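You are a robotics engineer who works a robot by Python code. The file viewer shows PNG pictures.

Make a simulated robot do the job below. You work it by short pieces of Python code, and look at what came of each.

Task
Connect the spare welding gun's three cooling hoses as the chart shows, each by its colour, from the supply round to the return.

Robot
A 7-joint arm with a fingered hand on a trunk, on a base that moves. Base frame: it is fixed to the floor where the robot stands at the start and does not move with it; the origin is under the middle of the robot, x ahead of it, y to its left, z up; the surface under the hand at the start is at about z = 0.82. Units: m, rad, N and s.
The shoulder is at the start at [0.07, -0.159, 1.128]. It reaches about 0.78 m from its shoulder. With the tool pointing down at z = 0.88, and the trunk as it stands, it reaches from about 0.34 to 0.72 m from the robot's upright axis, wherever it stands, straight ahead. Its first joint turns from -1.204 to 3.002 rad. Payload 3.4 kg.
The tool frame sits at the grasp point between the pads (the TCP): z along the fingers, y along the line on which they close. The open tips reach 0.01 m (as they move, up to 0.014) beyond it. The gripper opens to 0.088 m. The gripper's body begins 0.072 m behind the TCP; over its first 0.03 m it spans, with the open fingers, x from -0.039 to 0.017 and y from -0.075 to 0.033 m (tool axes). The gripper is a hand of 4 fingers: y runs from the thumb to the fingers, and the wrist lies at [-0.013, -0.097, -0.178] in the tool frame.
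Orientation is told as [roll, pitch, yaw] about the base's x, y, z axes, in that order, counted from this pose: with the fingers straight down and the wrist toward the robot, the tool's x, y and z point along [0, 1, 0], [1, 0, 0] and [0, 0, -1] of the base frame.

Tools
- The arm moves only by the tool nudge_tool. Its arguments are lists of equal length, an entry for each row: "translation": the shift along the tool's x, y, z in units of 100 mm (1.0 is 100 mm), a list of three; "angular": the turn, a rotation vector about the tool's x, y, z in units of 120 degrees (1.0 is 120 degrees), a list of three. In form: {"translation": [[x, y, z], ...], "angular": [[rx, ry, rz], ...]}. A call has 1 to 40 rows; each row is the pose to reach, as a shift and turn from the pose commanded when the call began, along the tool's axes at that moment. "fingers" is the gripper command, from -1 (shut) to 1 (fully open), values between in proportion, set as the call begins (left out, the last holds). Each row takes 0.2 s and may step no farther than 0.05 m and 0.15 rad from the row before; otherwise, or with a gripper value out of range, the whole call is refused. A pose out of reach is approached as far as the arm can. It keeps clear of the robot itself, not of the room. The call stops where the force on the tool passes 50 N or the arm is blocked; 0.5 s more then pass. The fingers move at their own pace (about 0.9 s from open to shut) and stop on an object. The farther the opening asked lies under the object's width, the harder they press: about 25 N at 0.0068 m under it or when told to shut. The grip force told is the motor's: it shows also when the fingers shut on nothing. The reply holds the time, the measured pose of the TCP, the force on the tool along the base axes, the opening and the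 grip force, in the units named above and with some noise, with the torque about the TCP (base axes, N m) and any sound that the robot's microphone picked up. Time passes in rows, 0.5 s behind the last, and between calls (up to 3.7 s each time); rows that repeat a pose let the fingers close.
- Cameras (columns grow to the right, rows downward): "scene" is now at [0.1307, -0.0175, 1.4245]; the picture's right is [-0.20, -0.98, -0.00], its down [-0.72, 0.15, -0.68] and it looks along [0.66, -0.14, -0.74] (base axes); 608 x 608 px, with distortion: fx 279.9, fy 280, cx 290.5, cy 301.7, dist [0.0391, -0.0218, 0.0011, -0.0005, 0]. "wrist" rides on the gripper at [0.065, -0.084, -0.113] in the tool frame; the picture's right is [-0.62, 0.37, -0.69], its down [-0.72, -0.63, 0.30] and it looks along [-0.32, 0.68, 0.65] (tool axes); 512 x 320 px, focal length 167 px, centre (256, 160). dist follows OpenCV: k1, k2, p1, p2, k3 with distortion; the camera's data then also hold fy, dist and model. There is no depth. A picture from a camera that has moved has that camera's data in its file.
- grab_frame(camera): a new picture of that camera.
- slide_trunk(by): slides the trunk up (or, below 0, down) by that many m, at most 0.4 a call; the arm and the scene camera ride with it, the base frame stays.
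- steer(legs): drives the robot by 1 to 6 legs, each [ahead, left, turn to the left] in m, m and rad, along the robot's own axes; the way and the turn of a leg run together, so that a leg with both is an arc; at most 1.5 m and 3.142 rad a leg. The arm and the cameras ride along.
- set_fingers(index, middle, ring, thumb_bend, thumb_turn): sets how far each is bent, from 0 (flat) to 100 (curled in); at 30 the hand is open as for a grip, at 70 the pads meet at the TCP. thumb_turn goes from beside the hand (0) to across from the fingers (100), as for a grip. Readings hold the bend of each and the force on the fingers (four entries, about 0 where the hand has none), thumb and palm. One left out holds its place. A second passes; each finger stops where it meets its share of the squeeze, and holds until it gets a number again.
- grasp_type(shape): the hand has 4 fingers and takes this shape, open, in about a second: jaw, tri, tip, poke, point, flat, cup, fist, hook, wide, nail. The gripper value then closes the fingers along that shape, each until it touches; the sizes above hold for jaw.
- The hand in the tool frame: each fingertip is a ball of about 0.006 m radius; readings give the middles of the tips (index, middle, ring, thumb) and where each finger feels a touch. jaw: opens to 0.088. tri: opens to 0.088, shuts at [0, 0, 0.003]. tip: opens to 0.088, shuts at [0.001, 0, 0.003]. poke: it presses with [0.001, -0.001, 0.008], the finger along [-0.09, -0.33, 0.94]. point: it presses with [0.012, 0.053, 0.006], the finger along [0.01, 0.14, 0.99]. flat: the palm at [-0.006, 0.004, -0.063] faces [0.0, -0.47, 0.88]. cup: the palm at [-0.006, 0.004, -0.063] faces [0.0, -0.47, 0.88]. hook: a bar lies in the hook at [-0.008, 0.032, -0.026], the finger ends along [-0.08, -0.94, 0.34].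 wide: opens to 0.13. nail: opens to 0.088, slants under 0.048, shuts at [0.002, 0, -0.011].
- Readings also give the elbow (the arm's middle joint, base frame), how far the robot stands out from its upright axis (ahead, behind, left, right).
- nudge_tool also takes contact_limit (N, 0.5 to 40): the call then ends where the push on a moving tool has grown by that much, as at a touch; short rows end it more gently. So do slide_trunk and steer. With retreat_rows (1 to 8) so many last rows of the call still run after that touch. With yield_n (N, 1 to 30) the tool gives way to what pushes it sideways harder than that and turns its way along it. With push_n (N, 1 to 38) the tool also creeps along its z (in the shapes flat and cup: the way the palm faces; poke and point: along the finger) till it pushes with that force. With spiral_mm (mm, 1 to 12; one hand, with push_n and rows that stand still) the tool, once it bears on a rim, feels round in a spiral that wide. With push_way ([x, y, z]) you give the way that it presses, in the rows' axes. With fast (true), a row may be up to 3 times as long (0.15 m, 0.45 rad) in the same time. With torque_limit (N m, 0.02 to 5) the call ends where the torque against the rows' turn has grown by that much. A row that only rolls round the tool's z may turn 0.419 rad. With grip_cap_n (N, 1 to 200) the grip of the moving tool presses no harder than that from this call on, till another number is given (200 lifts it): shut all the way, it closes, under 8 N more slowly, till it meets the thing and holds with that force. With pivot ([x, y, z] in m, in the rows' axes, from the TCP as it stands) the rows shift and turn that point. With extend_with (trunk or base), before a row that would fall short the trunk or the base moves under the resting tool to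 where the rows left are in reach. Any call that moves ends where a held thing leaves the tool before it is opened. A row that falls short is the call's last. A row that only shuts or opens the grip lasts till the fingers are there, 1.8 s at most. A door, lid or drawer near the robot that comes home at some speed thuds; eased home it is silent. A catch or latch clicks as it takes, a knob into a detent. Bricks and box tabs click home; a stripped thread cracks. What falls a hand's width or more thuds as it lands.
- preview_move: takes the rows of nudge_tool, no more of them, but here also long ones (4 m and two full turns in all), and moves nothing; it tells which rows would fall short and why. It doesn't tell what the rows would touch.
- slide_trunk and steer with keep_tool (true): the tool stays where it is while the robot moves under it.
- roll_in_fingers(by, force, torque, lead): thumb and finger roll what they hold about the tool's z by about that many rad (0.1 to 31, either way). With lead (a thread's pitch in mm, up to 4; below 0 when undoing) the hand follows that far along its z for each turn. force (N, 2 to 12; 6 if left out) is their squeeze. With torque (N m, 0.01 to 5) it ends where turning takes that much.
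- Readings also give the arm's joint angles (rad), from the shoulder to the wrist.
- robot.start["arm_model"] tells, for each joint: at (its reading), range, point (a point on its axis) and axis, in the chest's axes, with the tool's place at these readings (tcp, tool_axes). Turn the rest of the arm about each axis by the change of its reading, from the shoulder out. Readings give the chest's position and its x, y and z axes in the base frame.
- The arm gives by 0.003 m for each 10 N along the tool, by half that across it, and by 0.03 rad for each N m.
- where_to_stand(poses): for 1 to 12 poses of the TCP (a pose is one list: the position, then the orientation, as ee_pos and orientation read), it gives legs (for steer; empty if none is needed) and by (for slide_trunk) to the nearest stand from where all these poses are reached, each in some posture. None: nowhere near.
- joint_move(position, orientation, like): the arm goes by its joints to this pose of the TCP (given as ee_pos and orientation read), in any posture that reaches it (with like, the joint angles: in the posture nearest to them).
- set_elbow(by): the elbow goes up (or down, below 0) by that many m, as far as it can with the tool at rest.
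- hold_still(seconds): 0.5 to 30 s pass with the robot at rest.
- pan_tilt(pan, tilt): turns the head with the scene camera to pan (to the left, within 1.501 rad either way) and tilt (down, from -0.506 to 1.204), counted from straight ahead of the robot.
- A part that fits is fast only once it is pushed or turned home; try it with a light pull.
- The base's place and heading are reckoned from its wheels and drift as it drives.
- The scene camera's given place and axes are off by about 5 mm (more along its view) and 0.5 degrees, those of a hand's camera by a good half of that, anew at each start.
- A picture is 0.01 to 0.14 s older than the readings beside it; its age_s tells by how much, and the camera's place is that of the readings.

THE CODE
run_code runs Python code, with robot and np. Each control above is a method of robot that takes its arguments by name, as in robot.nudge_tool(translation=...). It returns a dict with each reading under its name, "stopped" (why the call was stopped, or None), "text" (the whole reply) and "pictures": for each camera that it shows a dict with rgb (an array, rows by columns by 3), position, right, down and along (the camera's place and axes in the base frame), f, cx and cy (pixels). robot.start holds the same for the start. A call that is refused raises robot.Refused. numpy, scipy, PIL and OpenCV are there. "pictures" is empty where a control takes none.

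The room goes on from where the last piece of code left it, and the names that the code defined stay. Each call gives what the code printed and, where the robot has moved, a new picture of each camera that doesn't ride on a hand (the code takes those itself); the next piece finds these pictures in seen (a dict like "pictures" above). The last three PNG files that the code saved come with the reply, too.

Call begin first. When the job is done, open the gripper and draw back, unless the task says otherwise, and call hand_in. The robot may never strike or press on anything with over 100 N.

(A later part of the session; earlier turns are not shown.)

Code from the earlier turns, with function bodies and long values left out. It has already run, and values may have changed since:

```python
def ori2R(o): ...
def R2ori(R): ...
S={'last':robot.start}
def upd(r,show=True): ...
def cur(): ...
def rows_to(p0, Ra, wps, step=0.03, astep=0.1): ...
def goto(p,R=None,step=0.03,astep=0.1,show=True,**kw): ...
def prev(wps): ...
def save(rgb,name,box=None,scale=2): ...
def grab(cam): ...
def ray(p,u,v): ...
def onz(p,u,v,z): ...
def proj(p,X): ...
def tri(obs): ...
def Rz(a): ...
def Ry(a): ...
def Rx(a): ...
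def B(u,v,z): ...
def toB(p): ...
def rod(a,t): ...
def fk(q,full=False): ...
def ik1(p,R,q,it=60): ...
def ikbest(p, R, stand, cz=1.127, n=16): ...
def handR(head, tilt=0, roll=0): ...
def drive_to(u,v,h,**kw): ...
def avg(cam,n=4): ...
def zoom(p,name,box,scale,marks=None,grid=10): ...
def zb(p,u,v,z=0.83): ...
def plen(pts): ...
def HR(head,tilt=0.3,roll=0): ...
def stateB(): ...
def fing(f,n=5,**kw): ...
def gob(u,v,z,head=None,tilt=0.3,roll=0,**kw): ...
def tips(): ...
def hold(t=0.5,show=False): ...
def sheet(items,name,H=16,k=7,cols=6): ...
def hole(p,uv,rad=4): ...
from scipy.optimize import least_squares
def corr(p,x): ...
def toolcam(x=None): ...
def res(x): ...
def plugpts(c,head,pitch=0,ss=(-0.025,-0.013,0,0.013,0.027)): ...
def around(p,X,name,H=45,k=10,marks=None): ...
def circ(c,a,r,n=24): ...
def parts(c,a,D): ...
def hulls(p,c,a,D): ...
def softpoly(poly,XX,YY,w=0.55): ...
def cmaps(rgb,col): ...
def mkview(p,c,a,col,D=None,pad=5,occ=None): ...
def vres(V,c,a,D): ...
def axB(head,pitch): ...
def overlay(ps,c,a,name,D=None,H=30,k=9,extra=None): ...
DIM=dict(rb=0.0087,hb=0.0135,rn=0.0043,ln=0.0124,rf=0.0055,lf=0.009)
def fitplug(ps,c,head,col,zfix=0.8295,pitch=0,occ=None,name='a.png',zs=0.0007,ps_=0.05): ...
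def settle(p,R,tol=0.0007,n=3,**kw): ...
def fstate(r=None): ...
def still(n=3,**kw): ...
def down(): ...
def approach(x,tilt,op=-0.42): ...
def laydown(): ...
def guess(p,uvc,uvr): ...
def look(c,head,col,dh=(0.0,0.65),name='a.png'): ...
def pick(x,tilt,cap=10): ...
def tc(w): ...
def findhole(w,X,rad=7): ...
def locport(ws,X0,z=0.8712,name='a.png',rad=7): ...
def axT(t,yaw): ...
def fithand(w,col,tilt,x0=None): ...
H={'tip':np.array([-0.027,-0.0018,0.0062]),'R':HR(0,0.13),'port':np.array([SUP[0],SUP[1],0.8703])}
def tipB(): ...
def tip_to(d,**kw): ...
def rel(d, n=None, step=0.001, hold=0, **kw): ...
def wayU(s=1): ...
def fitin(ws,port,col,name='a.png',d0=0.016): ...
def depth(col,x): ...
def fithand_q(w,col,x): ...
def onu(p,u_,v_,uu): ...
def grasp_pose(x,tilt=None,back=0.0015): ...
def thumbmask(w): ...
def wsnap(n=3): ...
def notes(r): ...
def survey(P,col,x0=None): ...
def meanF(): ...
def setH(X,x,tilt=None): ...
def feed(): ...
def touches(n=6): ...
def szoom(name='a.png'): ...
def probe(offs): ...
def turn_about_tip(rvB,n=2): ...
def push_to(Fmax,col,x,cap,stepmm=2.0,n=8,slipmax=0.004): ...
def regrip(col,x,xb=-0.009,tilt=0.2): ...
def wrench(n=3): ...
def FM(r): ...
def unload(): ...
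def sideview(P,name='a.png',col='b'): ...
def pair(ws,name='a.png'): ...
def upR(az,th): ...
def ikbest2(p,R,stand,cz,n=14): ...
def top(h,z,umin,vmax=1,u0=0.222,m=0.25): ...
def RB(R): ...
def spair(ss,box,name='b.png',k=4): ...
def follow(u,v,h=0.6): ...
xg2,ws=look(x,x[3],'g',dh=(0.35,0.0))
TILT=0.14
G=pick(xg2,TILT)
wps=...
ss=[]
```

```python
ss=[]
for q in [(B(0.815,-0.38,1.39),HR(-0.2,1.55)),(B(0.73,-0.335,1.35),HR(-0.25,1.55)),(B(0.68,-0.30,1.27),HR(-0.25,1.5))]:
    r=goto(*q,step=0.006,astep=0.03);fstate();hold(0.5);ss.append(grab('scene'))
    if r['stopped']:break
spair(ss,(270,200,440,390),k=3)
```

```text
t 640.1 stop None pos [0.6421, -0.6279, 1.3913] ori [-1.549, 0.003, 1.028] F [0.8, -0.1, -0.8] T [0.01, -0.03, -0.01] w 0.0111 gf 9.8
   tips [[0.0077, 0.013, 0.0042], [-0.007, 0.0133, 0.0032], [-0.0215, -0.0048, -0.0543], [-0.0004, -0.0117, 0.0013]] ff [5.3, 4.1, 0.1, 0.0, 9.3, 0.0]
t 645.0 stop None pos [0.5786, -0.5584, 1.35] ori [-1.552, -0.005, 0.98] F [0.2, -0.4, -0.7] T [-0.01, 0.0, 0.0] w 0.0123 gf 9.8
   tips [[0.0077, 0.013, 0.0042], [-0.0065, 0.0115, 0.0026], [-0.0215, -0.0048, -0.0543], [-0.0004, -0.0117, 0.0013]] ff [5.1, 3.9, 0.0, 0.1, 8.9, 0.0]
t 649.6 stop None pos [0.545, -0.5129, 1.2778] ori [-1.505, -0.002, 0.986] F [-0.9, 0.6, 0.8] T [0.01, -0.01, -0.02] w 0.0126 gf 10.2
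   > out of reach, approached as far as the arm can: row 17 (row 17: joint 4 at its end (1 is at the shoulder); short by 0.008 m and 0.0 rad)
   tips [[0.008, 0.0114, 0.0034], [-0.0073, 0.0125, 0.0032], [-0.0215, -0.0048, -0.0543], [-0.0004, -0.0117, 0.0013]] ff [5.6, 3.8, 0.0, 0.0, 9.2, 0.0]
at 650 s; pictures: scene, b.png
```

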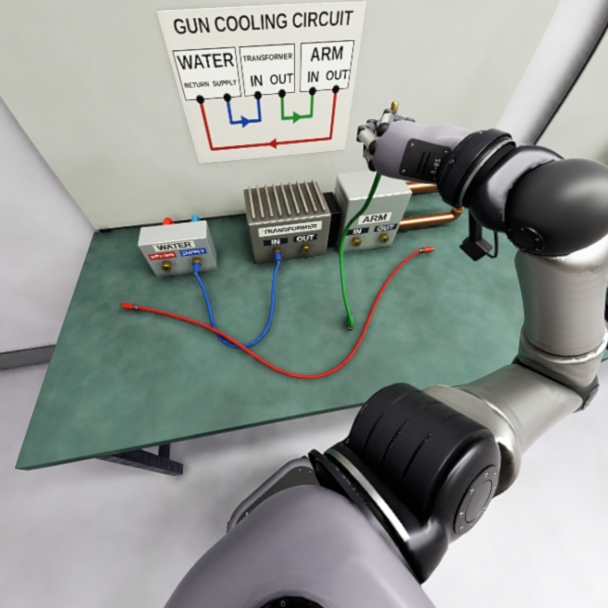

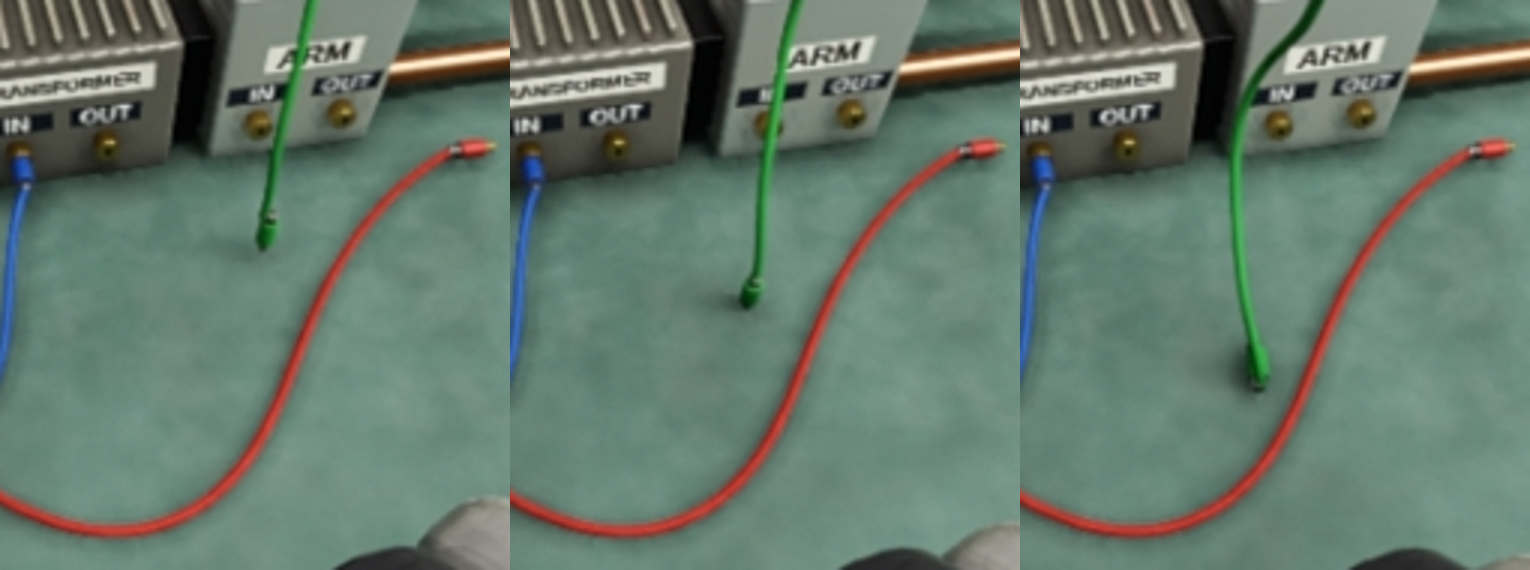

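```python
s1=avg('scene',2);zoom(s1,'a.png',(320,290,380,350),12)
ss=[]
for q in [(B(0.72,-0.32,1.38),HR(-0.25,1.55)),(B(0.83,-0.385,1.38),HR(-0.25,1.55))]:
    r=goto(*q,step=0.006,astep=0.03,show=False)
hold(3)
for q in [(B(0.825,-0.38,1.33),HR(-0.25,1.55)),(B(0.78,-0.355,1.275),HR(-0.25,1.5)),(B(0.725,-0.32,1.20),HR(-0.25,1.3))]:
    r=goto(*q,step=0.006,astep=0.03);fstate();hold(0.5);ss.append(grab('scene'))
    if r['stopped']:break
spair(ss,(270,200,440,390),k=3)
```

```text
t 665.6 stop None pos [0.6511, -0.6311, 1.3314] ori [-1.555, -0.003, 0.986] F [-0.2, -0.3, -0.9] T [-0.01, 0.0, 0.0] w 0.0121 gf 9.9
   tips [[0.008, 0.0122, 0.0034], [-0.0073, 0.0117, 0.0025], [-0.0215, -0.0048, -0.0543], [-0.0004, -0.0117, 0.0013]] ff [4.4, 4.2, 0.1, 0.0, 8.5, 0.0]
t 669.5 stop None pos [0.618, -0.5946, 1.2761] ori [-1.501, 0.003, 0.98] F [0.0, 0.3, -1.2] T [0.03, -0.04, 0.0] w 0.0121 gf 10.0
   tips [[0.008, 0.0122, 0.0034], [-0.0073, 0.0117, 0.0025], [-0.0215, -0.0048, -0.0543], [-0.0004, -0.0117, 0.0013]] ff [4.5, 4.0, 0.0, 0.1, 8.4, 0.1]
t 674.1 stop None pos [0.5794, -0.5439, 1.198] ori [-1.298, 0.001, 0.982] F [0.0, 0.3, 0.6] T [0.0, 0.03, 0.01] w 0.0112 gf 10.6
   tips [[0.0088, 0.0115, 0.0036], [-0.0073, 0.0117, 0.0025], [-0.0215, -0.0048, -0.0543], [0.0006, -0.0119, 0.0017]] ff [5.8, 3.7, 0.0, 0.0, 9.4, 0.0]
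at 675 s; pictures: scene, a.png, b.png
```

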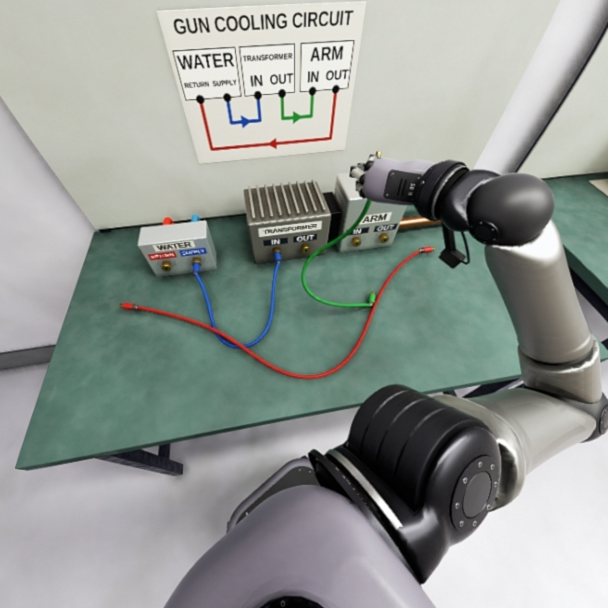

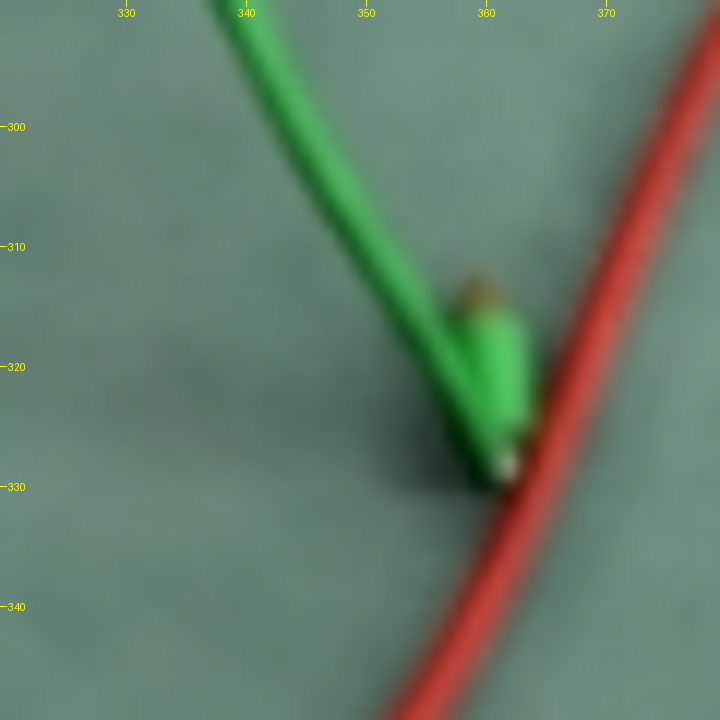

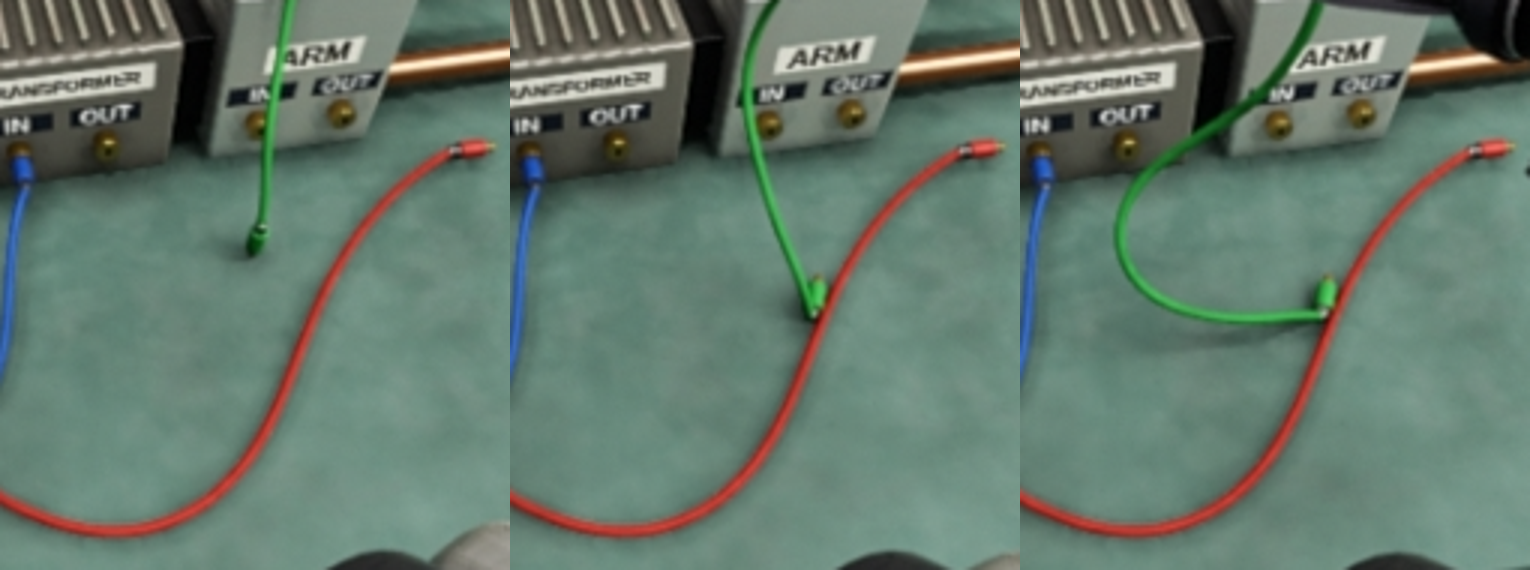

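```python
ss=[]
for q in [(B(0.79,-0.25,1.10),HR(-0.1,0.9)),(B(0.82,-0.24,0.98),HR(0,0.45)),(B(0.815,-0.265,0.885),HR(0,0.14))]:
    r=goto(*q,step=0.008,astep=0.03);fstate();hold(0.5);ss.append(grab('scene'))
    if r['stopped']:break
spair(ss,(240,200,410,390),k=3)
w=wsnap(1);save(w['rgb'],'a.png')
```

```text
t 680.0 stop None pos [0.6611, -0.4953, 1.1003] ori [-0.902, -0.004, 1.132] F [-0.3, 0.2, -0.3] T [-0.03, -0.02, 0.03] w 0.0104 gf 9.9
   tips [[0.0064, 0.0127, 0.004], [-0.0073, 0.0117, 0.0025], [-0.0215, -0.0048, -0.0543], [0.0003, -0.0116, 0.0023]] ff [5.7, 3.2, 0.0, 0.1, 8.6, 0.0]
t 684.2 stop None pos [0.6941, -0.4985, 0.98] ori [-0.452, 0.006, 1.235] F [0.1, -0.6, -0.2] T [-0.01, -0.01, 0.0] w 0.0119 gf 10.3
   tips [[0.007, 0.0115, 0.0028], [-0.007, 0.013, 0.0035], [-0.0215, -0.0048, -0.0543], [-0.001, -0.0129, 0.0026]] ff [5.8, 3.6, 0.0, 0.1, 9.0, 0.0]
t 688.4 stop None pos [0.6825, -0.5213, 0.886] ori [-0.138, 0.0, 1.237] F [-0.5, 0.2, -0.1] T [-0.01, 0.04, -0.03] w 0.0119 gf 10.1
   tips [[0.0081, 0.0117, 0.0035], [-0.007, 0.013, 0.0035], [-0.0215, -0.0048, -0.0543], [-0.0004, -0.0131, 0.0017]] ff [5.4, 3.5, 0.0, 0.1, 8.8, 0.1]
at 689 s; pictures: scene, b.png, a.png
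```

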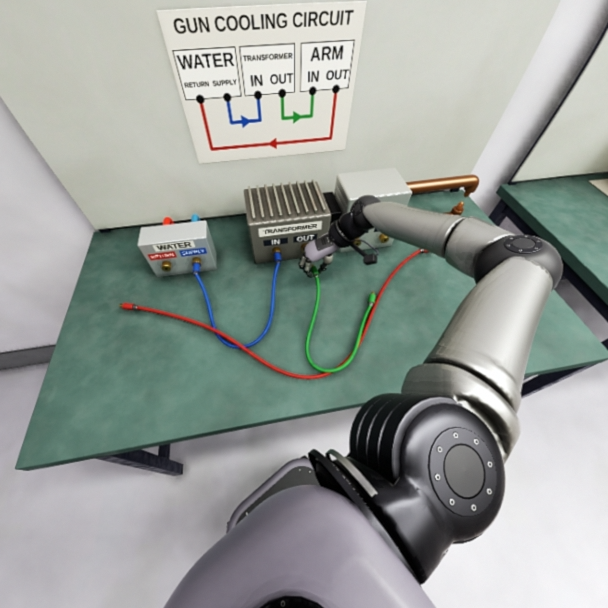

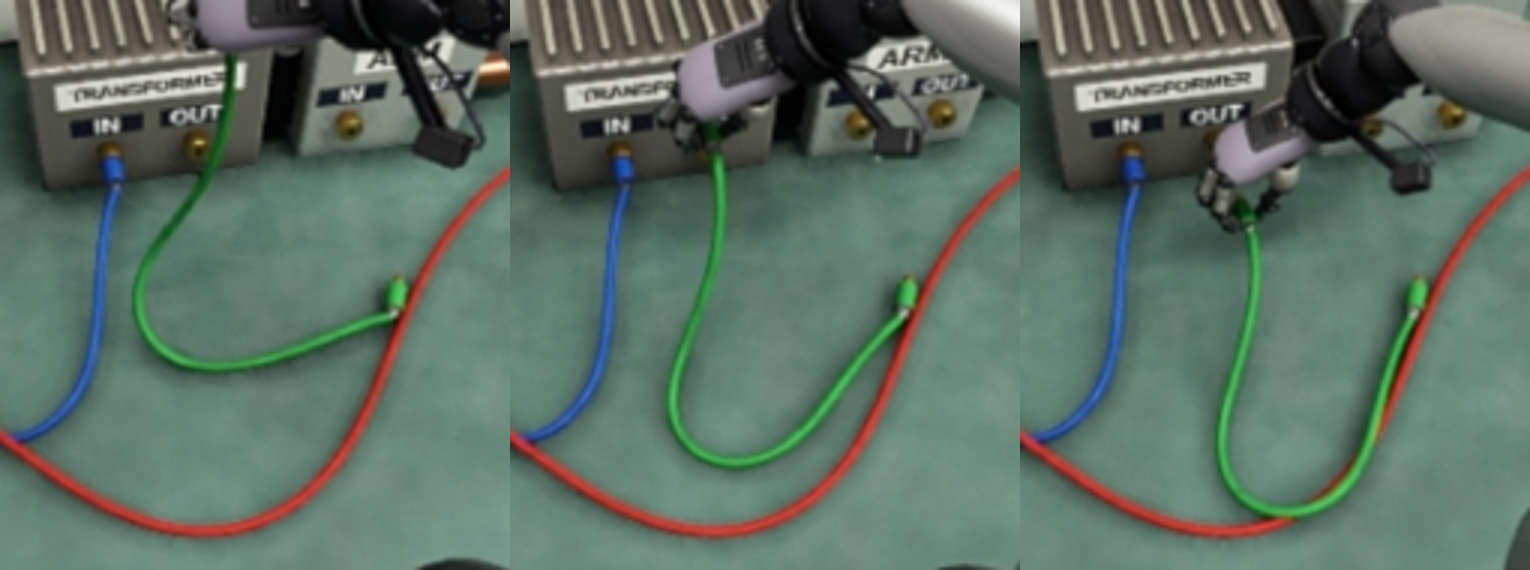

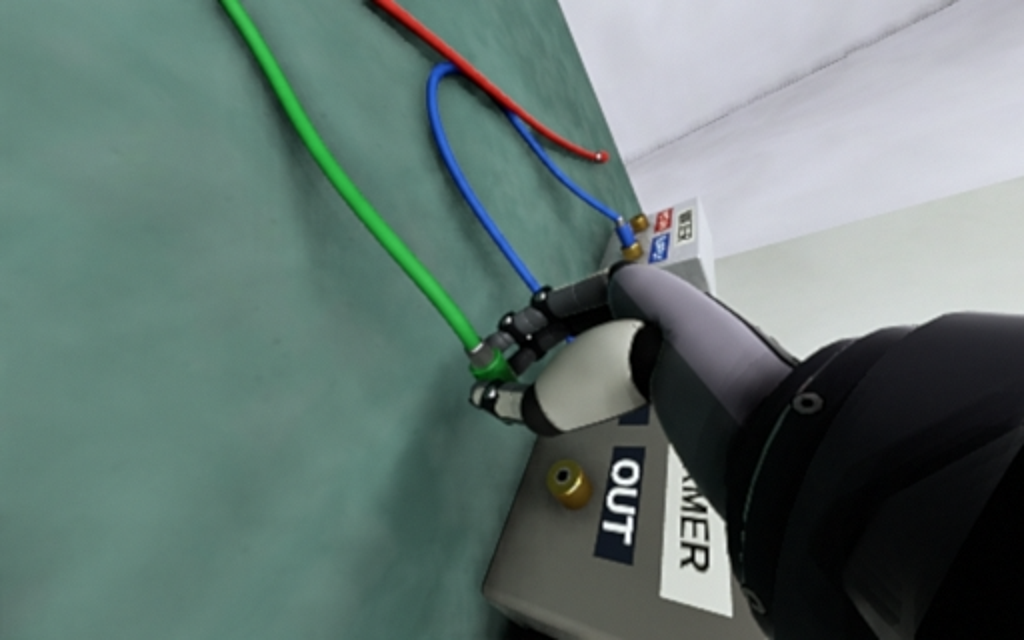

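```python
def fithand(w,col,tilt,x0=None,yaw=0.0):
    q=tc(w);occ=thumbmask(w);x=np.array([-0.001,-0.002,0.003,tilt,yaw]) if x0 is None else x0.copy()
    for pad in (6,4):
        V=mkview(q,x[:3],axT(*x[3:]),col,pad=pad,occ=occ)
        f=lambda x:np.r_[vres(V,x[:3],axT(*x[3:]),DIM),(x[2]-0.003)/0.0003,(x[4]-yaw)/0.01,(x[3]-tilt)/0.1]
        s=least_squares(f,x,x_scale=[.001]*3+[.05]*2);x=s.x
    print('hand fit',x,'tip',x[:3]+axT(*x[3:])*0.025,'cost',round(s.cost,1));return x
def survey(P,col):
    ws=[]
    for k,d in enumerate([(-0.10,-0.012,0.005),(-0.072,0.017,0.024),(-0.055,0.027,0.014),(-0.062,0.003,0.034)]):
        r=gob(*(np.array(P)+d),0,TILT,step=0.01,astep=0.05,show=False);hold()
        assert not r['stopped'],r['stopped']
        ws.append(wsnap())
    X=locport(ws,P)
    o=touches(10);yaw=(o[1,1]-o[0,1])/(o[0,0]-o[1,0])
    xs=np.array([fithand(w,col,TILT+yaw,None,yaw) for w in ws[1:]]);x=np.median(xs,0)
    overlay([tc(ws[-1])],x[:3],axT(*x[3:]),'b.png',H=32,k=10);fstate()
    return X,x,ws
P=zb(w,*hole(w,(281,238)),0.8712);print(P)
TOUT,xh,ws=survey([0.9127,P[1],0.8712] if abs(P[0]-0.9127)<0.003 else list(P),'g')
```

```text
[ 0.9072 -0.2635  0.8712]
port [ 0.9095 -0.2632  0.8711] [-0.3 -0.   0.1 -0.1  0.7  0.9 -0.5 -0.9 -0.1]
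touch [[0.0068, 0.0079, 0.003], [-0.0068, 0.008, 0.0029], [-0.0001, -0.008, 0.0029]] yaw 0.004 pitch -0.007
hand fit [-0.0026 -0.0017  0.003   0.2085 -0.    ] tip [-0.0271 -0.0017  0.0082] cost 12.1
hand fit [-0.0025 -0.0016  0.003   0.2146 -0.0002] tip [-0.027  -0.0016  0.0084] cost 10.3
hand fit [-0.0031 -0.0013  0.003   0.1943  0.    ] tip [-0.0277 -0.0013  0.0079] cost 14.4
   tips [[0.007, 0.0112, 0.003], [-0.0069, 0.0124, 0.0029], [-0.0215, -0.0048, -0.0543], [-0.0001, -0.0138, 0.0016]] ff [5.6, 3.7, 0.1, 0.1, 9.1, 0.0]
at 701 s; pictures: scene, a.png, b.png
```

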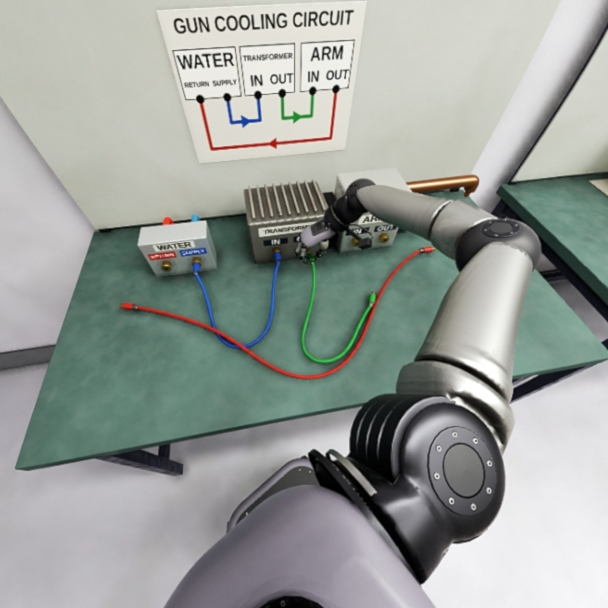

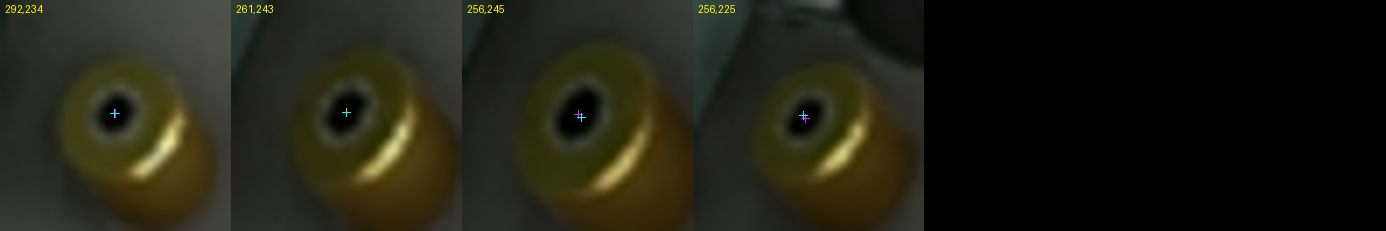

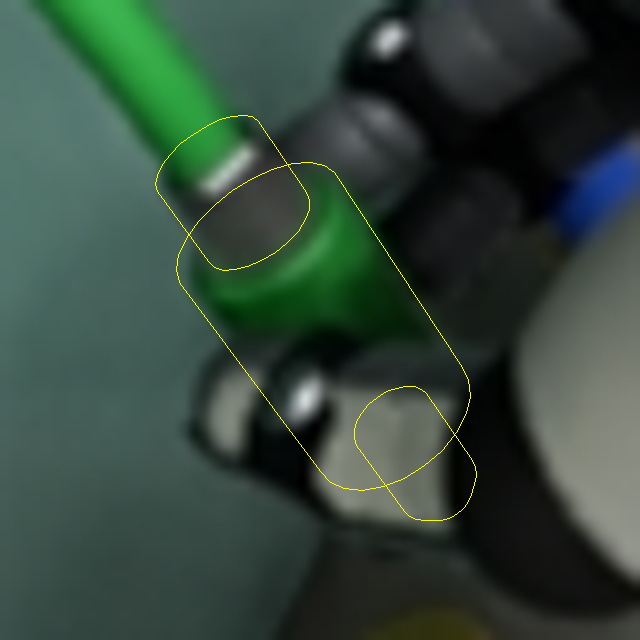

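```python
xh=np.array([-0.003,-0.0003,0.003,0.155,0.0])
def setH(X,x):
    H['tip']=x[:3]+axT(*x[3:])*0.025;H['R']=HR(-x[4],float(np.clip(x[3],0.13,0.22)));H['port']=np.array([X[0],X[1],0.8703])
def probe(offs):
    for (dv,dz) in offs:
        e=tipB()
        if e[0]>-0.003: rel([-0.005-e[0],0,0],n=2);e=tipB()
        if np.hypot(dv-e[1],dz-e[2])>0.0008: rel([0,(dv-e[1])*0.8,(dz-e[2])*0.8],n=2,hold=1)
        for k in range(3):
            rel([0.0125-tipB()[0],0,0],step=0.001,contact_limit=3.5)
            F=meanF();d=tipB()[0];print('   mean F',F.round(1),'depth',round(d*1000,1))
            if d>0.0033: return True
            l=F[1:]+[0,0.3];n=np.linalg.norm(l)
            if n<0.7:break
            l=l/n*min(0.0013,0.0006+n*0.0004);rel([-0.0015,l[0],l[1]],n=2)
    return False
setH(TOUT,xh)
tip_to([-0.025,0,0],step=0.008);tip_to([-0.007,0,0],step=0.004)
ok=probe([(0,0)]);print(ok)
s2=szoom('a.png')
```

```text
tip [-23.5   1.6  -0.8] F [ 0.8 -0.4 -0.3] ff [5.0, 3.7, 0.1, 0.1, 8.6, 0.1] stop False
  tip [-8.1 -0.1 -1.2] F [-0.5  0.7 -0.4] ff [5.0, 3.6, 0.1, 0.1, 8.6, 0.0] stop False
  tip [-9.  -0.1  1.1] F [-1.1  0.2 -0.2] ff [5.0, 3.8, 0.0, 0.0, 8.5, 0.0] w 0.0113
   > stopped in row 12: the force on the tool changed by as much as was asked; the commanded pose now lies on the row's line, as far along as the tool got
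  tip [-0.4  0.5  1.3] F [-1.9 -0.3 -0.2] ff [4.8, 3.5, 0.0, 0.0, 8.6, 0.1] w 0.011
   mean F [-2.6  0.2  0.5] depth -0.4
  tip [-0.9  0.6  1.5] F [-0.9 -0.5  0.2] ff [4.7, 3.6, 0.1, 0.0, 8.7, 0.1] w 0.0109
   > stopped in row 5: the force on the tool changed by as much as was asked; the commanded pose now lies on the row's line, as far along as the tool got
  tip [-0.7  0.5  1.7] F [-2.9  0.2  0.2] ff [4.5, 4.0, 0.0, 0.0, 8.3, 0.0] w 0.0111
   mean F [-2.8  0.1 -0.6] depth -0.6
False
at 711 s; pictures: scene, a.png
```

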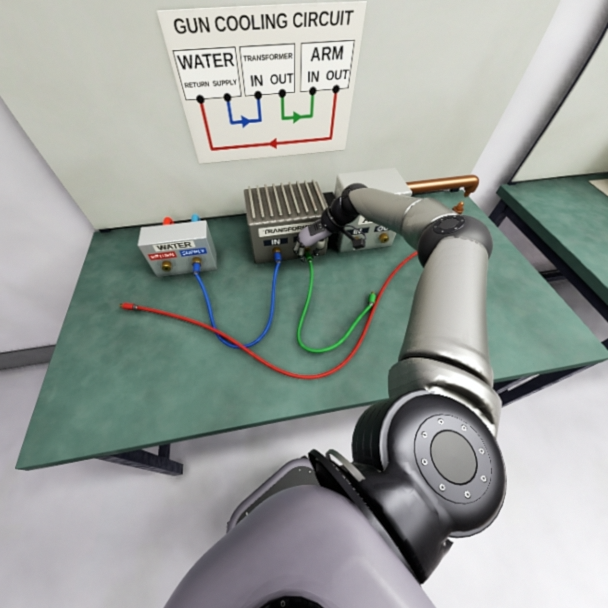

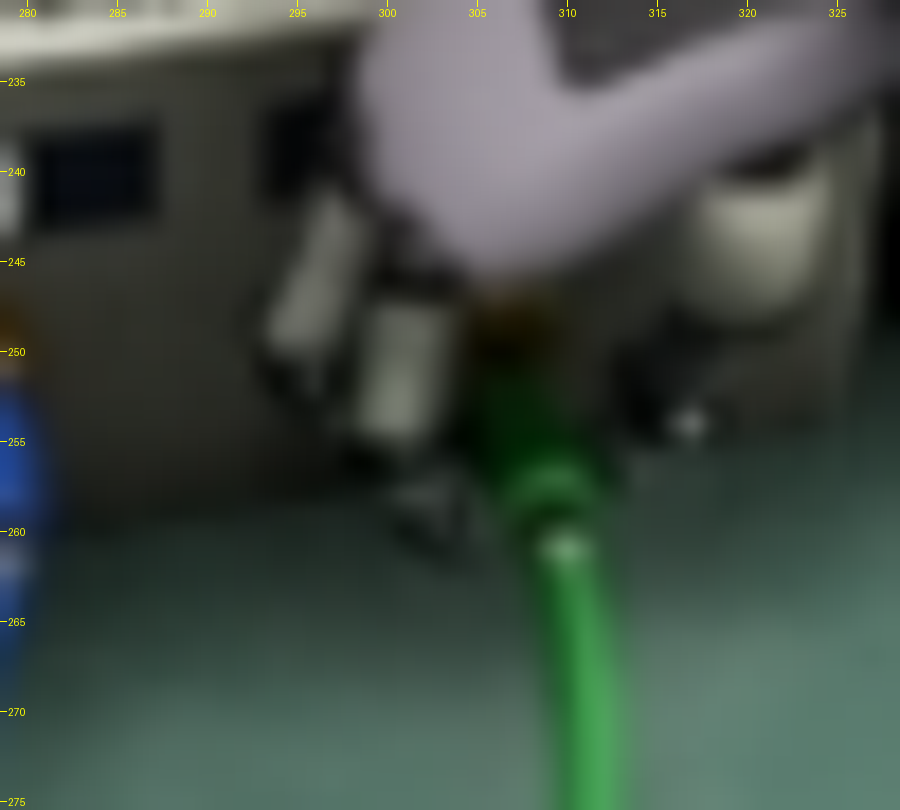

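```python
ok=probe([(-0.0015,-0.0003),(-0.0018,0.0018),(0.0,-0.002)]);print(ok)
```

```text
tip [-3.4 -0.8  2. ] F [ 0.2 -0.8  0.3] ff [4.6, 4.0, 0.1, 0.0, 8.8, 0.0] w 0.0113
  tip [-4.1 -1.   0. ] F [ 0.3  0.1 -0.7] ff [4.6, 4.1, 0.0, 0.1, 8.6, 0.0] w 0.0113
   > stopped in row 9: the force on the tool changed by as much as was asked; the commanded pose now lies on the row's line, as far along as the tool got
  tip [-0.8 -0.2  1.9] F [-1.1  0.4 -0.4] ff [5.2, 3.9, 0.0, 0.0, 8.7, 0.0] w 0.011
   mean F [-2.   0.3  0.2] depth -0.8
  tip [-3.  -0.  -1.3] F [-0.6  0.4 -0.2] ff [4.8, 4.2, 0.0, 0.0, 9.0, 0.1] w 0.0115
  tip [-2.9 -1.9  3.2] F [0.1 0.4 0.2] ff [5.0, 4.2, 0.0, 0.1, 9.0, 0.0] w 0.0115
   > stopped in row 10: the force on the tool changed by as much as was asked; the commanded pose now lies on the row's line, as far along as the tool got
  tip [ 3.2 -2.   3.3] F [-0.7  1.4  0.1] ff [5.2, 4.9, 0.1, 0.1, 8.7, 0.0] w 0.012
   mean F [-0.9  1.2  0.5] depth 3.1
  tip [ 1.3 -1.8  2.7] F [ 1.  -0.2  0.5] ff [5.1, 4.3, 0.0, 0.1, 8.9, 0.0] w 0.0119
   > stopped in row 6: the force on the tool changed by as much as was asked; the commanded pose now lies on the row's line, as far along as the tool got
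  tip [ 3.7 -0.5  3.4] F [-1.5 -0.1 -0.2] ff [5.4, 4.3, 0.0, 0.0, 8.5, 0.0] w 0.0119
   mean F [-1.2  0.9 -0. ] depth 3.8
True
at 723 s; pictures: scene
```

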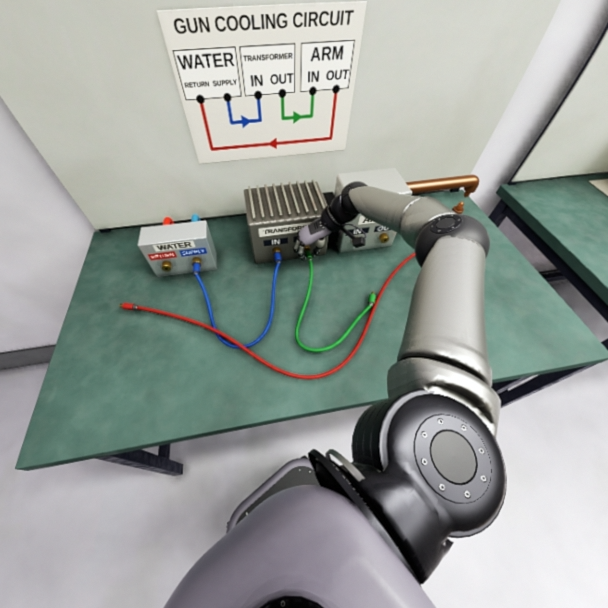

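```python
H['tip']=H['tip']+np.array([0,0,0.003])
turn_about_tip([0,-0.07,0],n=3)
r=rel([0.010,0,0],step=0.001,contact_limit=7);F=meanF();print(F.round(1));FM(S['last'])
def push2(Fmax,cap,stepmm=2.0,n=8,dmax=0.016,kM=0.0):
    F,M=FM(S['last'])
    for i in range(n):
        dv=np.clip(F[1]/5000*(kM==0)-kM*M[2],-.0012,.0008);dz=np.clip((F[2]+0.2)/5000,-.0005,.0005)
        r=rel([stepmm/1000 if F[0]>-Fmax else 0,dv,dz],step=0.001,hold=2,grip_cap_n=cap,fingers=-1);F,M=FM(r)
        if 'snap' in r['text']: return True
        if (F[0]<-Fmax and kM==0) or tipB()[0]>dmax:break
    return False
sn=push2(12,19,dmax=0.013)
w=wsnap(2);pair([w])
```

```text
tip [ 3.5 -1.5  1.4] F [-1.6  0.2  1. ] ff [5.4, 4.3, 0.0, 0.1, 9.3, 0.1]
   > stopped in row 10: the force on the tool changed by as much as was asked; the commanded pose now lies on the row's line, as far along as the tool got
  tip [ 9.  -0.9  1.7] F [-5.1  0.6 -0.2] ff [5.6, 3.7, 0.0, 0.1, 8.4, 0.0] w 0.0105
[-5.2  0.7  0.3]
     M [-0.04  0.03 -0.04]
     M [-0.04  0.03 -0.04]
  tip [ 9.3 -1.1  1.6] F [-9.9  1.9  1.7] ff [10.4, 8.1, 0.0, 0.1, 17.3, 0.0] w 0.0114
     M [-0.    0.03 -0.05]
  tip [ 9.6 -0.6  1.4] F [-11.1   1.1   2. ] ff [10.5, 7.7, 0.0, 0.0, 17.7, 0.1] w 0.0113
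     M [ 0.05 -0.01 -0.02]
  tip [ 9.1 -0.3  1.4] F [-11.9   0.7   0.8] ff [10.6, 7.6, 0.0, 0.1, 18.2, 0.0] w 0.0109
     M [ 0.    0.03 -0.03]
  tip [10.7  0.1  1.7] F [-14.6  -0.8  -0.4] ff [10.7, 7.1, 0.0, 0.0, 18.3, 0.0] w 0.0108
     M [ 0.   -0.06 -0.03]
at 732 s; pictures: scene, a.png
```

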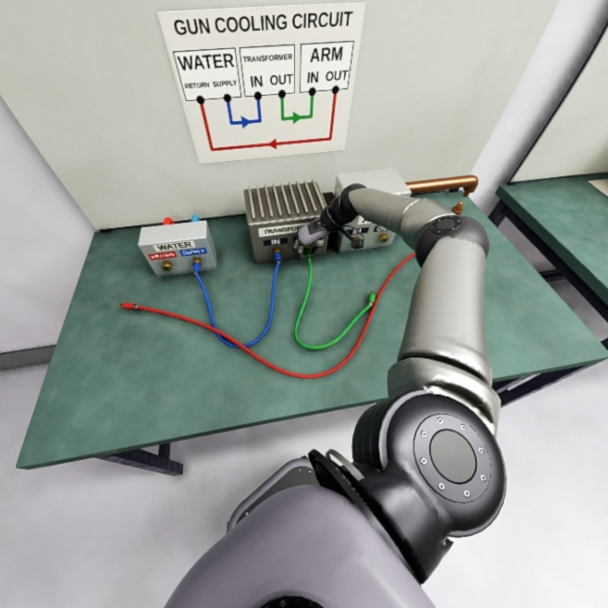

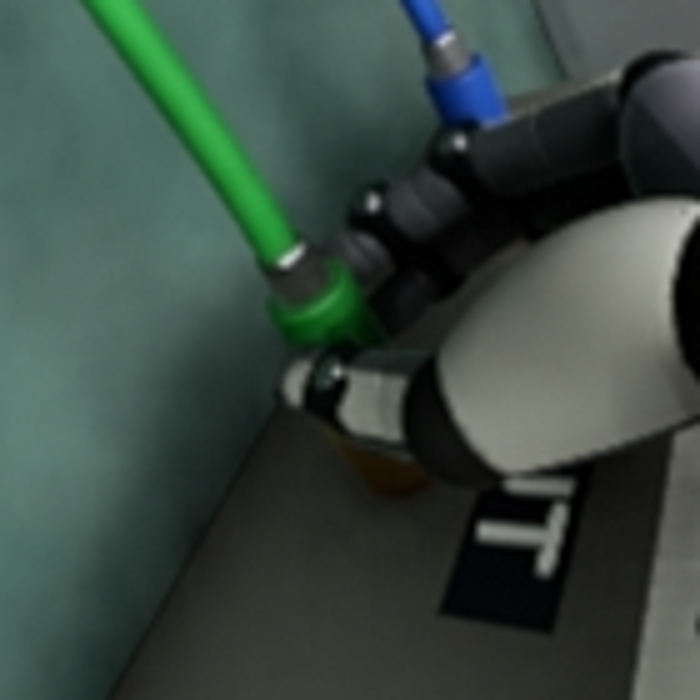

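```python
sn=push2(26,25,stepmm=2,n=7,dmax=0.0165);print(sn);fstate()
w=wsnap(2);pair([w])
```

```text
M [ 0.   -0.06 -0.03]
  tip [12.3 -1.   1.6] F [-17.2  -0.8  -0.6] ff [11.5, 11.0, 0.0, 0.0, 23.2, 0.0] w 0.0088
     M [-0.   -0.08 -0.09]
   > heard: snap
  tip [17.5 -0.3  2.3] F [-10.    1.    0.9] ff [12.4, 11.4, 0.1, 0.0, 23.2, 0.0] w 0.0081
     M [-0.01 -0.04  0.01]
True
   tips [[0.0107, 0.0112, 0.0036], [-0.0055, 0.0109, 0.0032], [-0.0215, -0.0048, -0.0543], [0.0046, -0.0108, 0.002]] ff [12.4, 11.4, 0.1, 0.0, 23.2, 0.0]
at 735 s; pictures: scene, a.png
```

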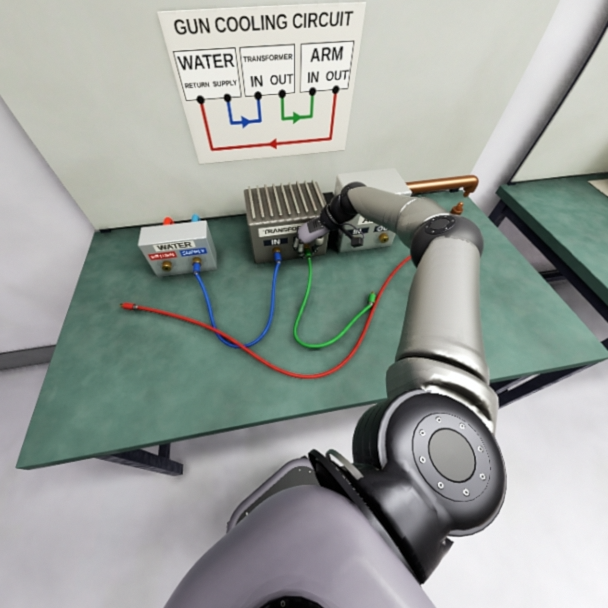

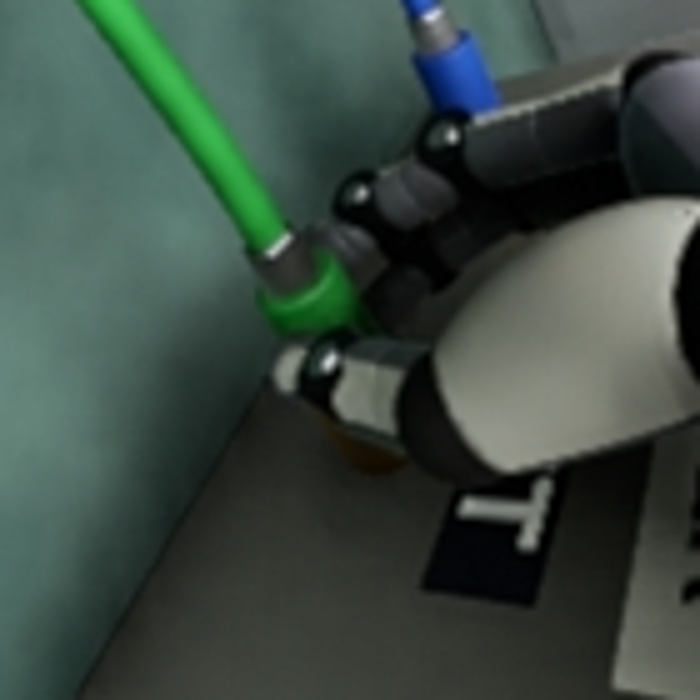

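```python
def finish(P,col):
    unload()
    r=rel([-0.003,0,0],n=3,hold=2,grip_cap_n=15,fingers=-1)
    r=rel([toB(r['force'])[0]/2500,0,0],n=2,hold=1)
    r=fing(-0.42,n=4)
    r=rel([-0.018,0,0.045],step=0.008)
    return sideview(P,col=col)
w=finish(TOUT,'g')
gob(0.78,-0.28,0.97,0.3,0.25,show=False)
gob(0.68,-0.2,1.0,0.2,0.2,show=False)
r=drive_to(0.225,-0.28,0.47)
s1=avg('scene',2);zoom(s1,'b.png',(180,190,420,390),5)
```

```text
tip [15.9  0.3  1. ] F [-3.3 -2.2  0.9] ff [14.3, 10.0, 0.0, 0.0, 25.3, 0.0] w 0.0084
  tip [14.9 -0.3  1.2] F [-4.6  0.2 -1.6] ff [13.8, 11.3, 0.0, 0.0, 24.2, 0.0] w 0.008
  tip [14.6 -0.4  0.9] F [1.  0.7 0.1] ff [15.5, 9.4, 0.0, 0.1, 24.6, 0.1] w 0.0086
  tip [12.  -1.2  1.7] F [ 2.9  1.2 -0.3] ff [8.9, 7.5, 0.1, 0.0, 15.0, 0.1] w 0.0099
  tip [12.2 -1.1  1.7] F [0.4 1.3 0.4] ff [8.7, 7.1, 0.0, 0.1, 14.2, 0.0] w 0.0101
t 742.5 stop None pos [0.7546, -0.5452, 0.875] ori [-0.225, 0.0, 1.233] F [-0.6, -0.3, 0.2] T [-0.01, -0.02, -0.01] w 0.0259 gf 0.0
  tip [-5.7 -1.  47.2] F [ 0.2 -0.2  0.4] ff [0.0, 0.1, 0.0, 0.0, 0.0, 0.0] w 0.0259
seated plug [ 0.8956 -0.2634  0.871  -0.0037  0.0308] barrel centre to mouth mm 13.9
t 753.9 stop None pos [0.5238, -0.559, 0.9995] ori [-0.198, 0.007, 1.439] F [0.2, -0.5, -0.9] T [0.0, 0.01, 0.0] w 0.0259 gf 0.1
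stand [ 0.221 -0.284] 0.477
at 754 s; pictures: scene, a.png, b.png
```

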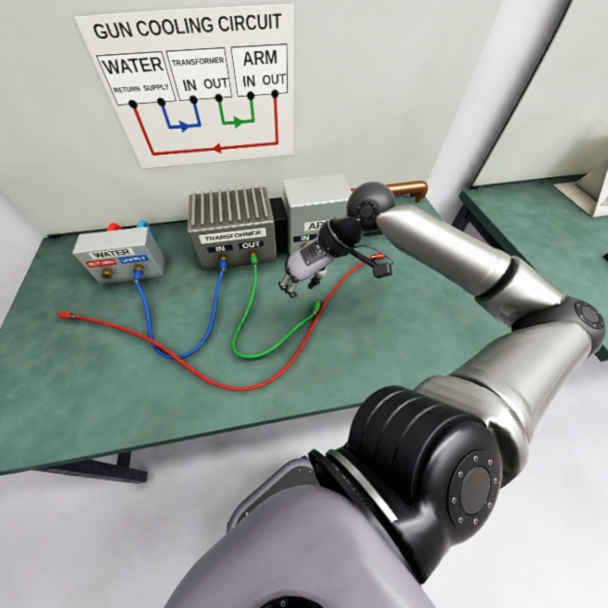

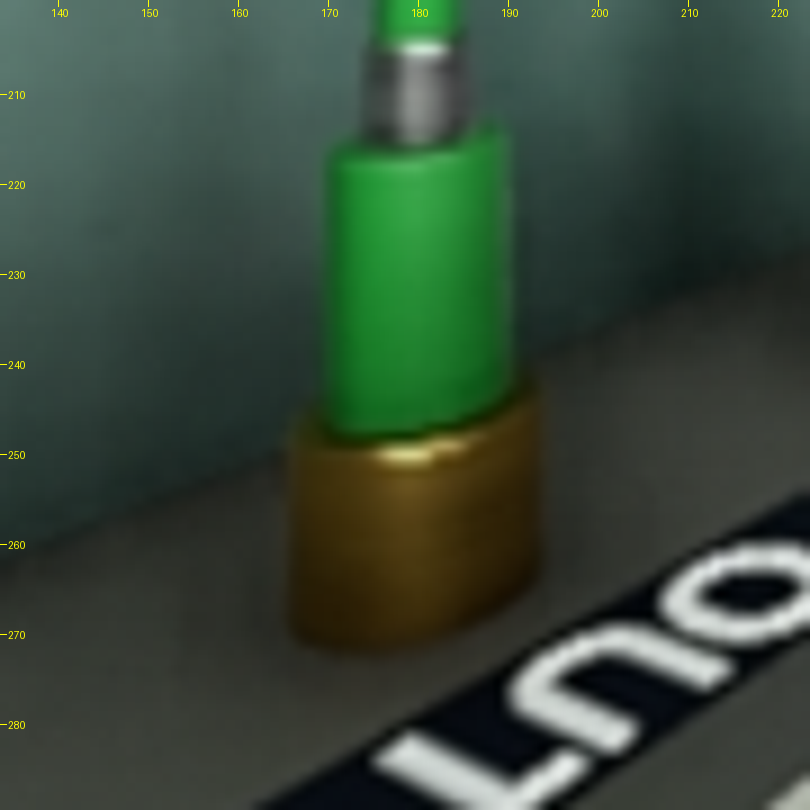

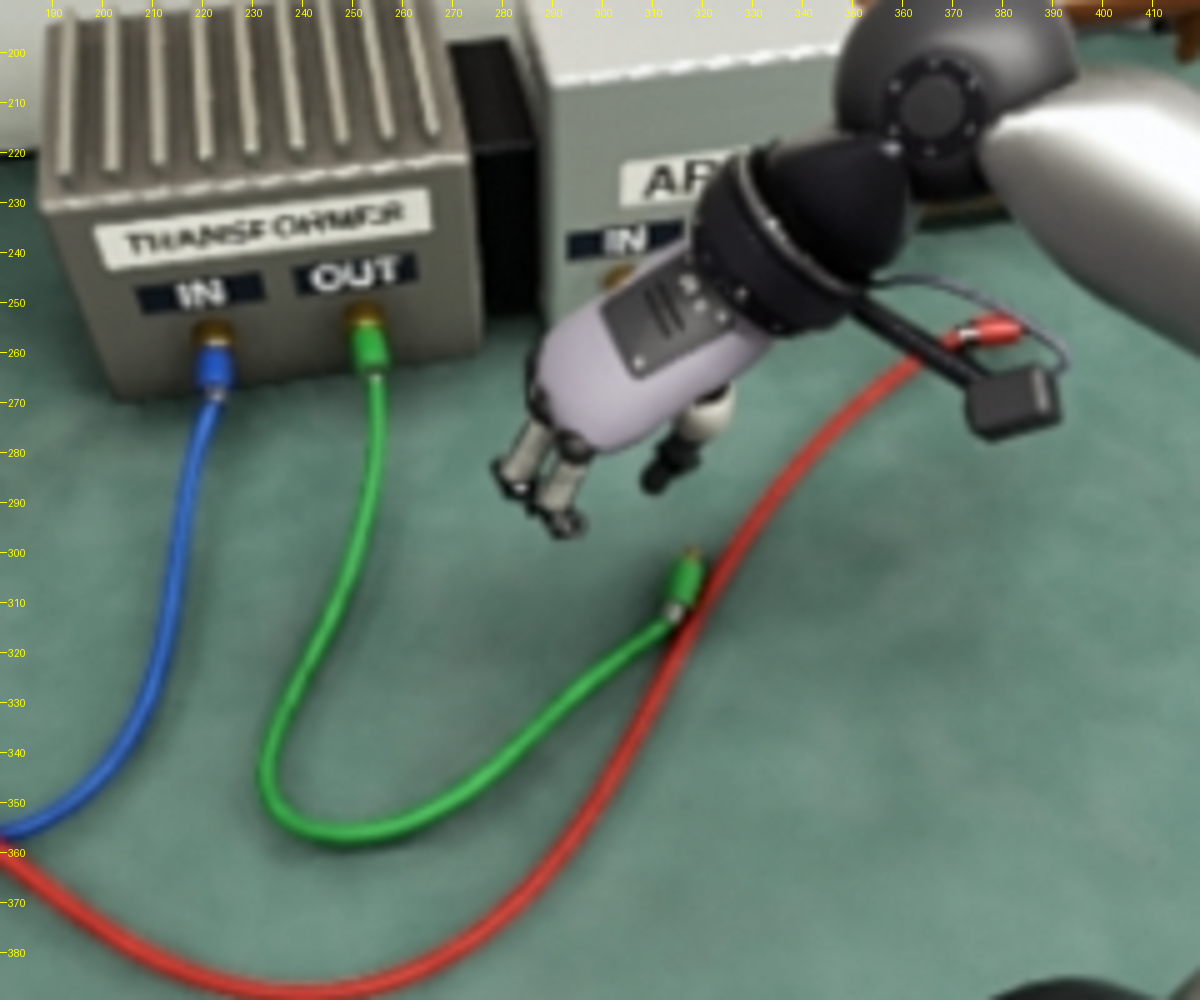

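```python
g1c,g1h=guess(s1,(316.5,305.5),(314.3,311.5));print(g1c,g1h)
red=np.array([zb(s1,*q,0.824) for q in [(300,347),(311,327),(320,309),(328,294),(340,280),(355,266),(369,257)]]);print(red[:,:2])
gob(g1c[0]-0.01,g1c[1]+0.02,0.92,g1h,0.2,show=False);hold();w=wsnap(2)
x=fitplug([w],g1c,g1h,'g',name='b.png');save(w['rgb'],'a.png')
```

```text
[ 0.7464 -0.4143  0.829 ] -0.5187715220391175
[[ 0.6382 -0.3484]
 [ 0.6878 -0.3866]
 [ 0.7371 -0.422 ]
 [ 0.7816 -0.4553]
 [ 0.824  -0.5014]
 [ 0.8681 -0.5598]
 [ 0.8958 -0.6125]]
plug [ 0.7403 -0.4082  0.8295 -0.5331 -0.0028] cost 22.8
at 757 s; pictures: scene, b.png, a.png
```

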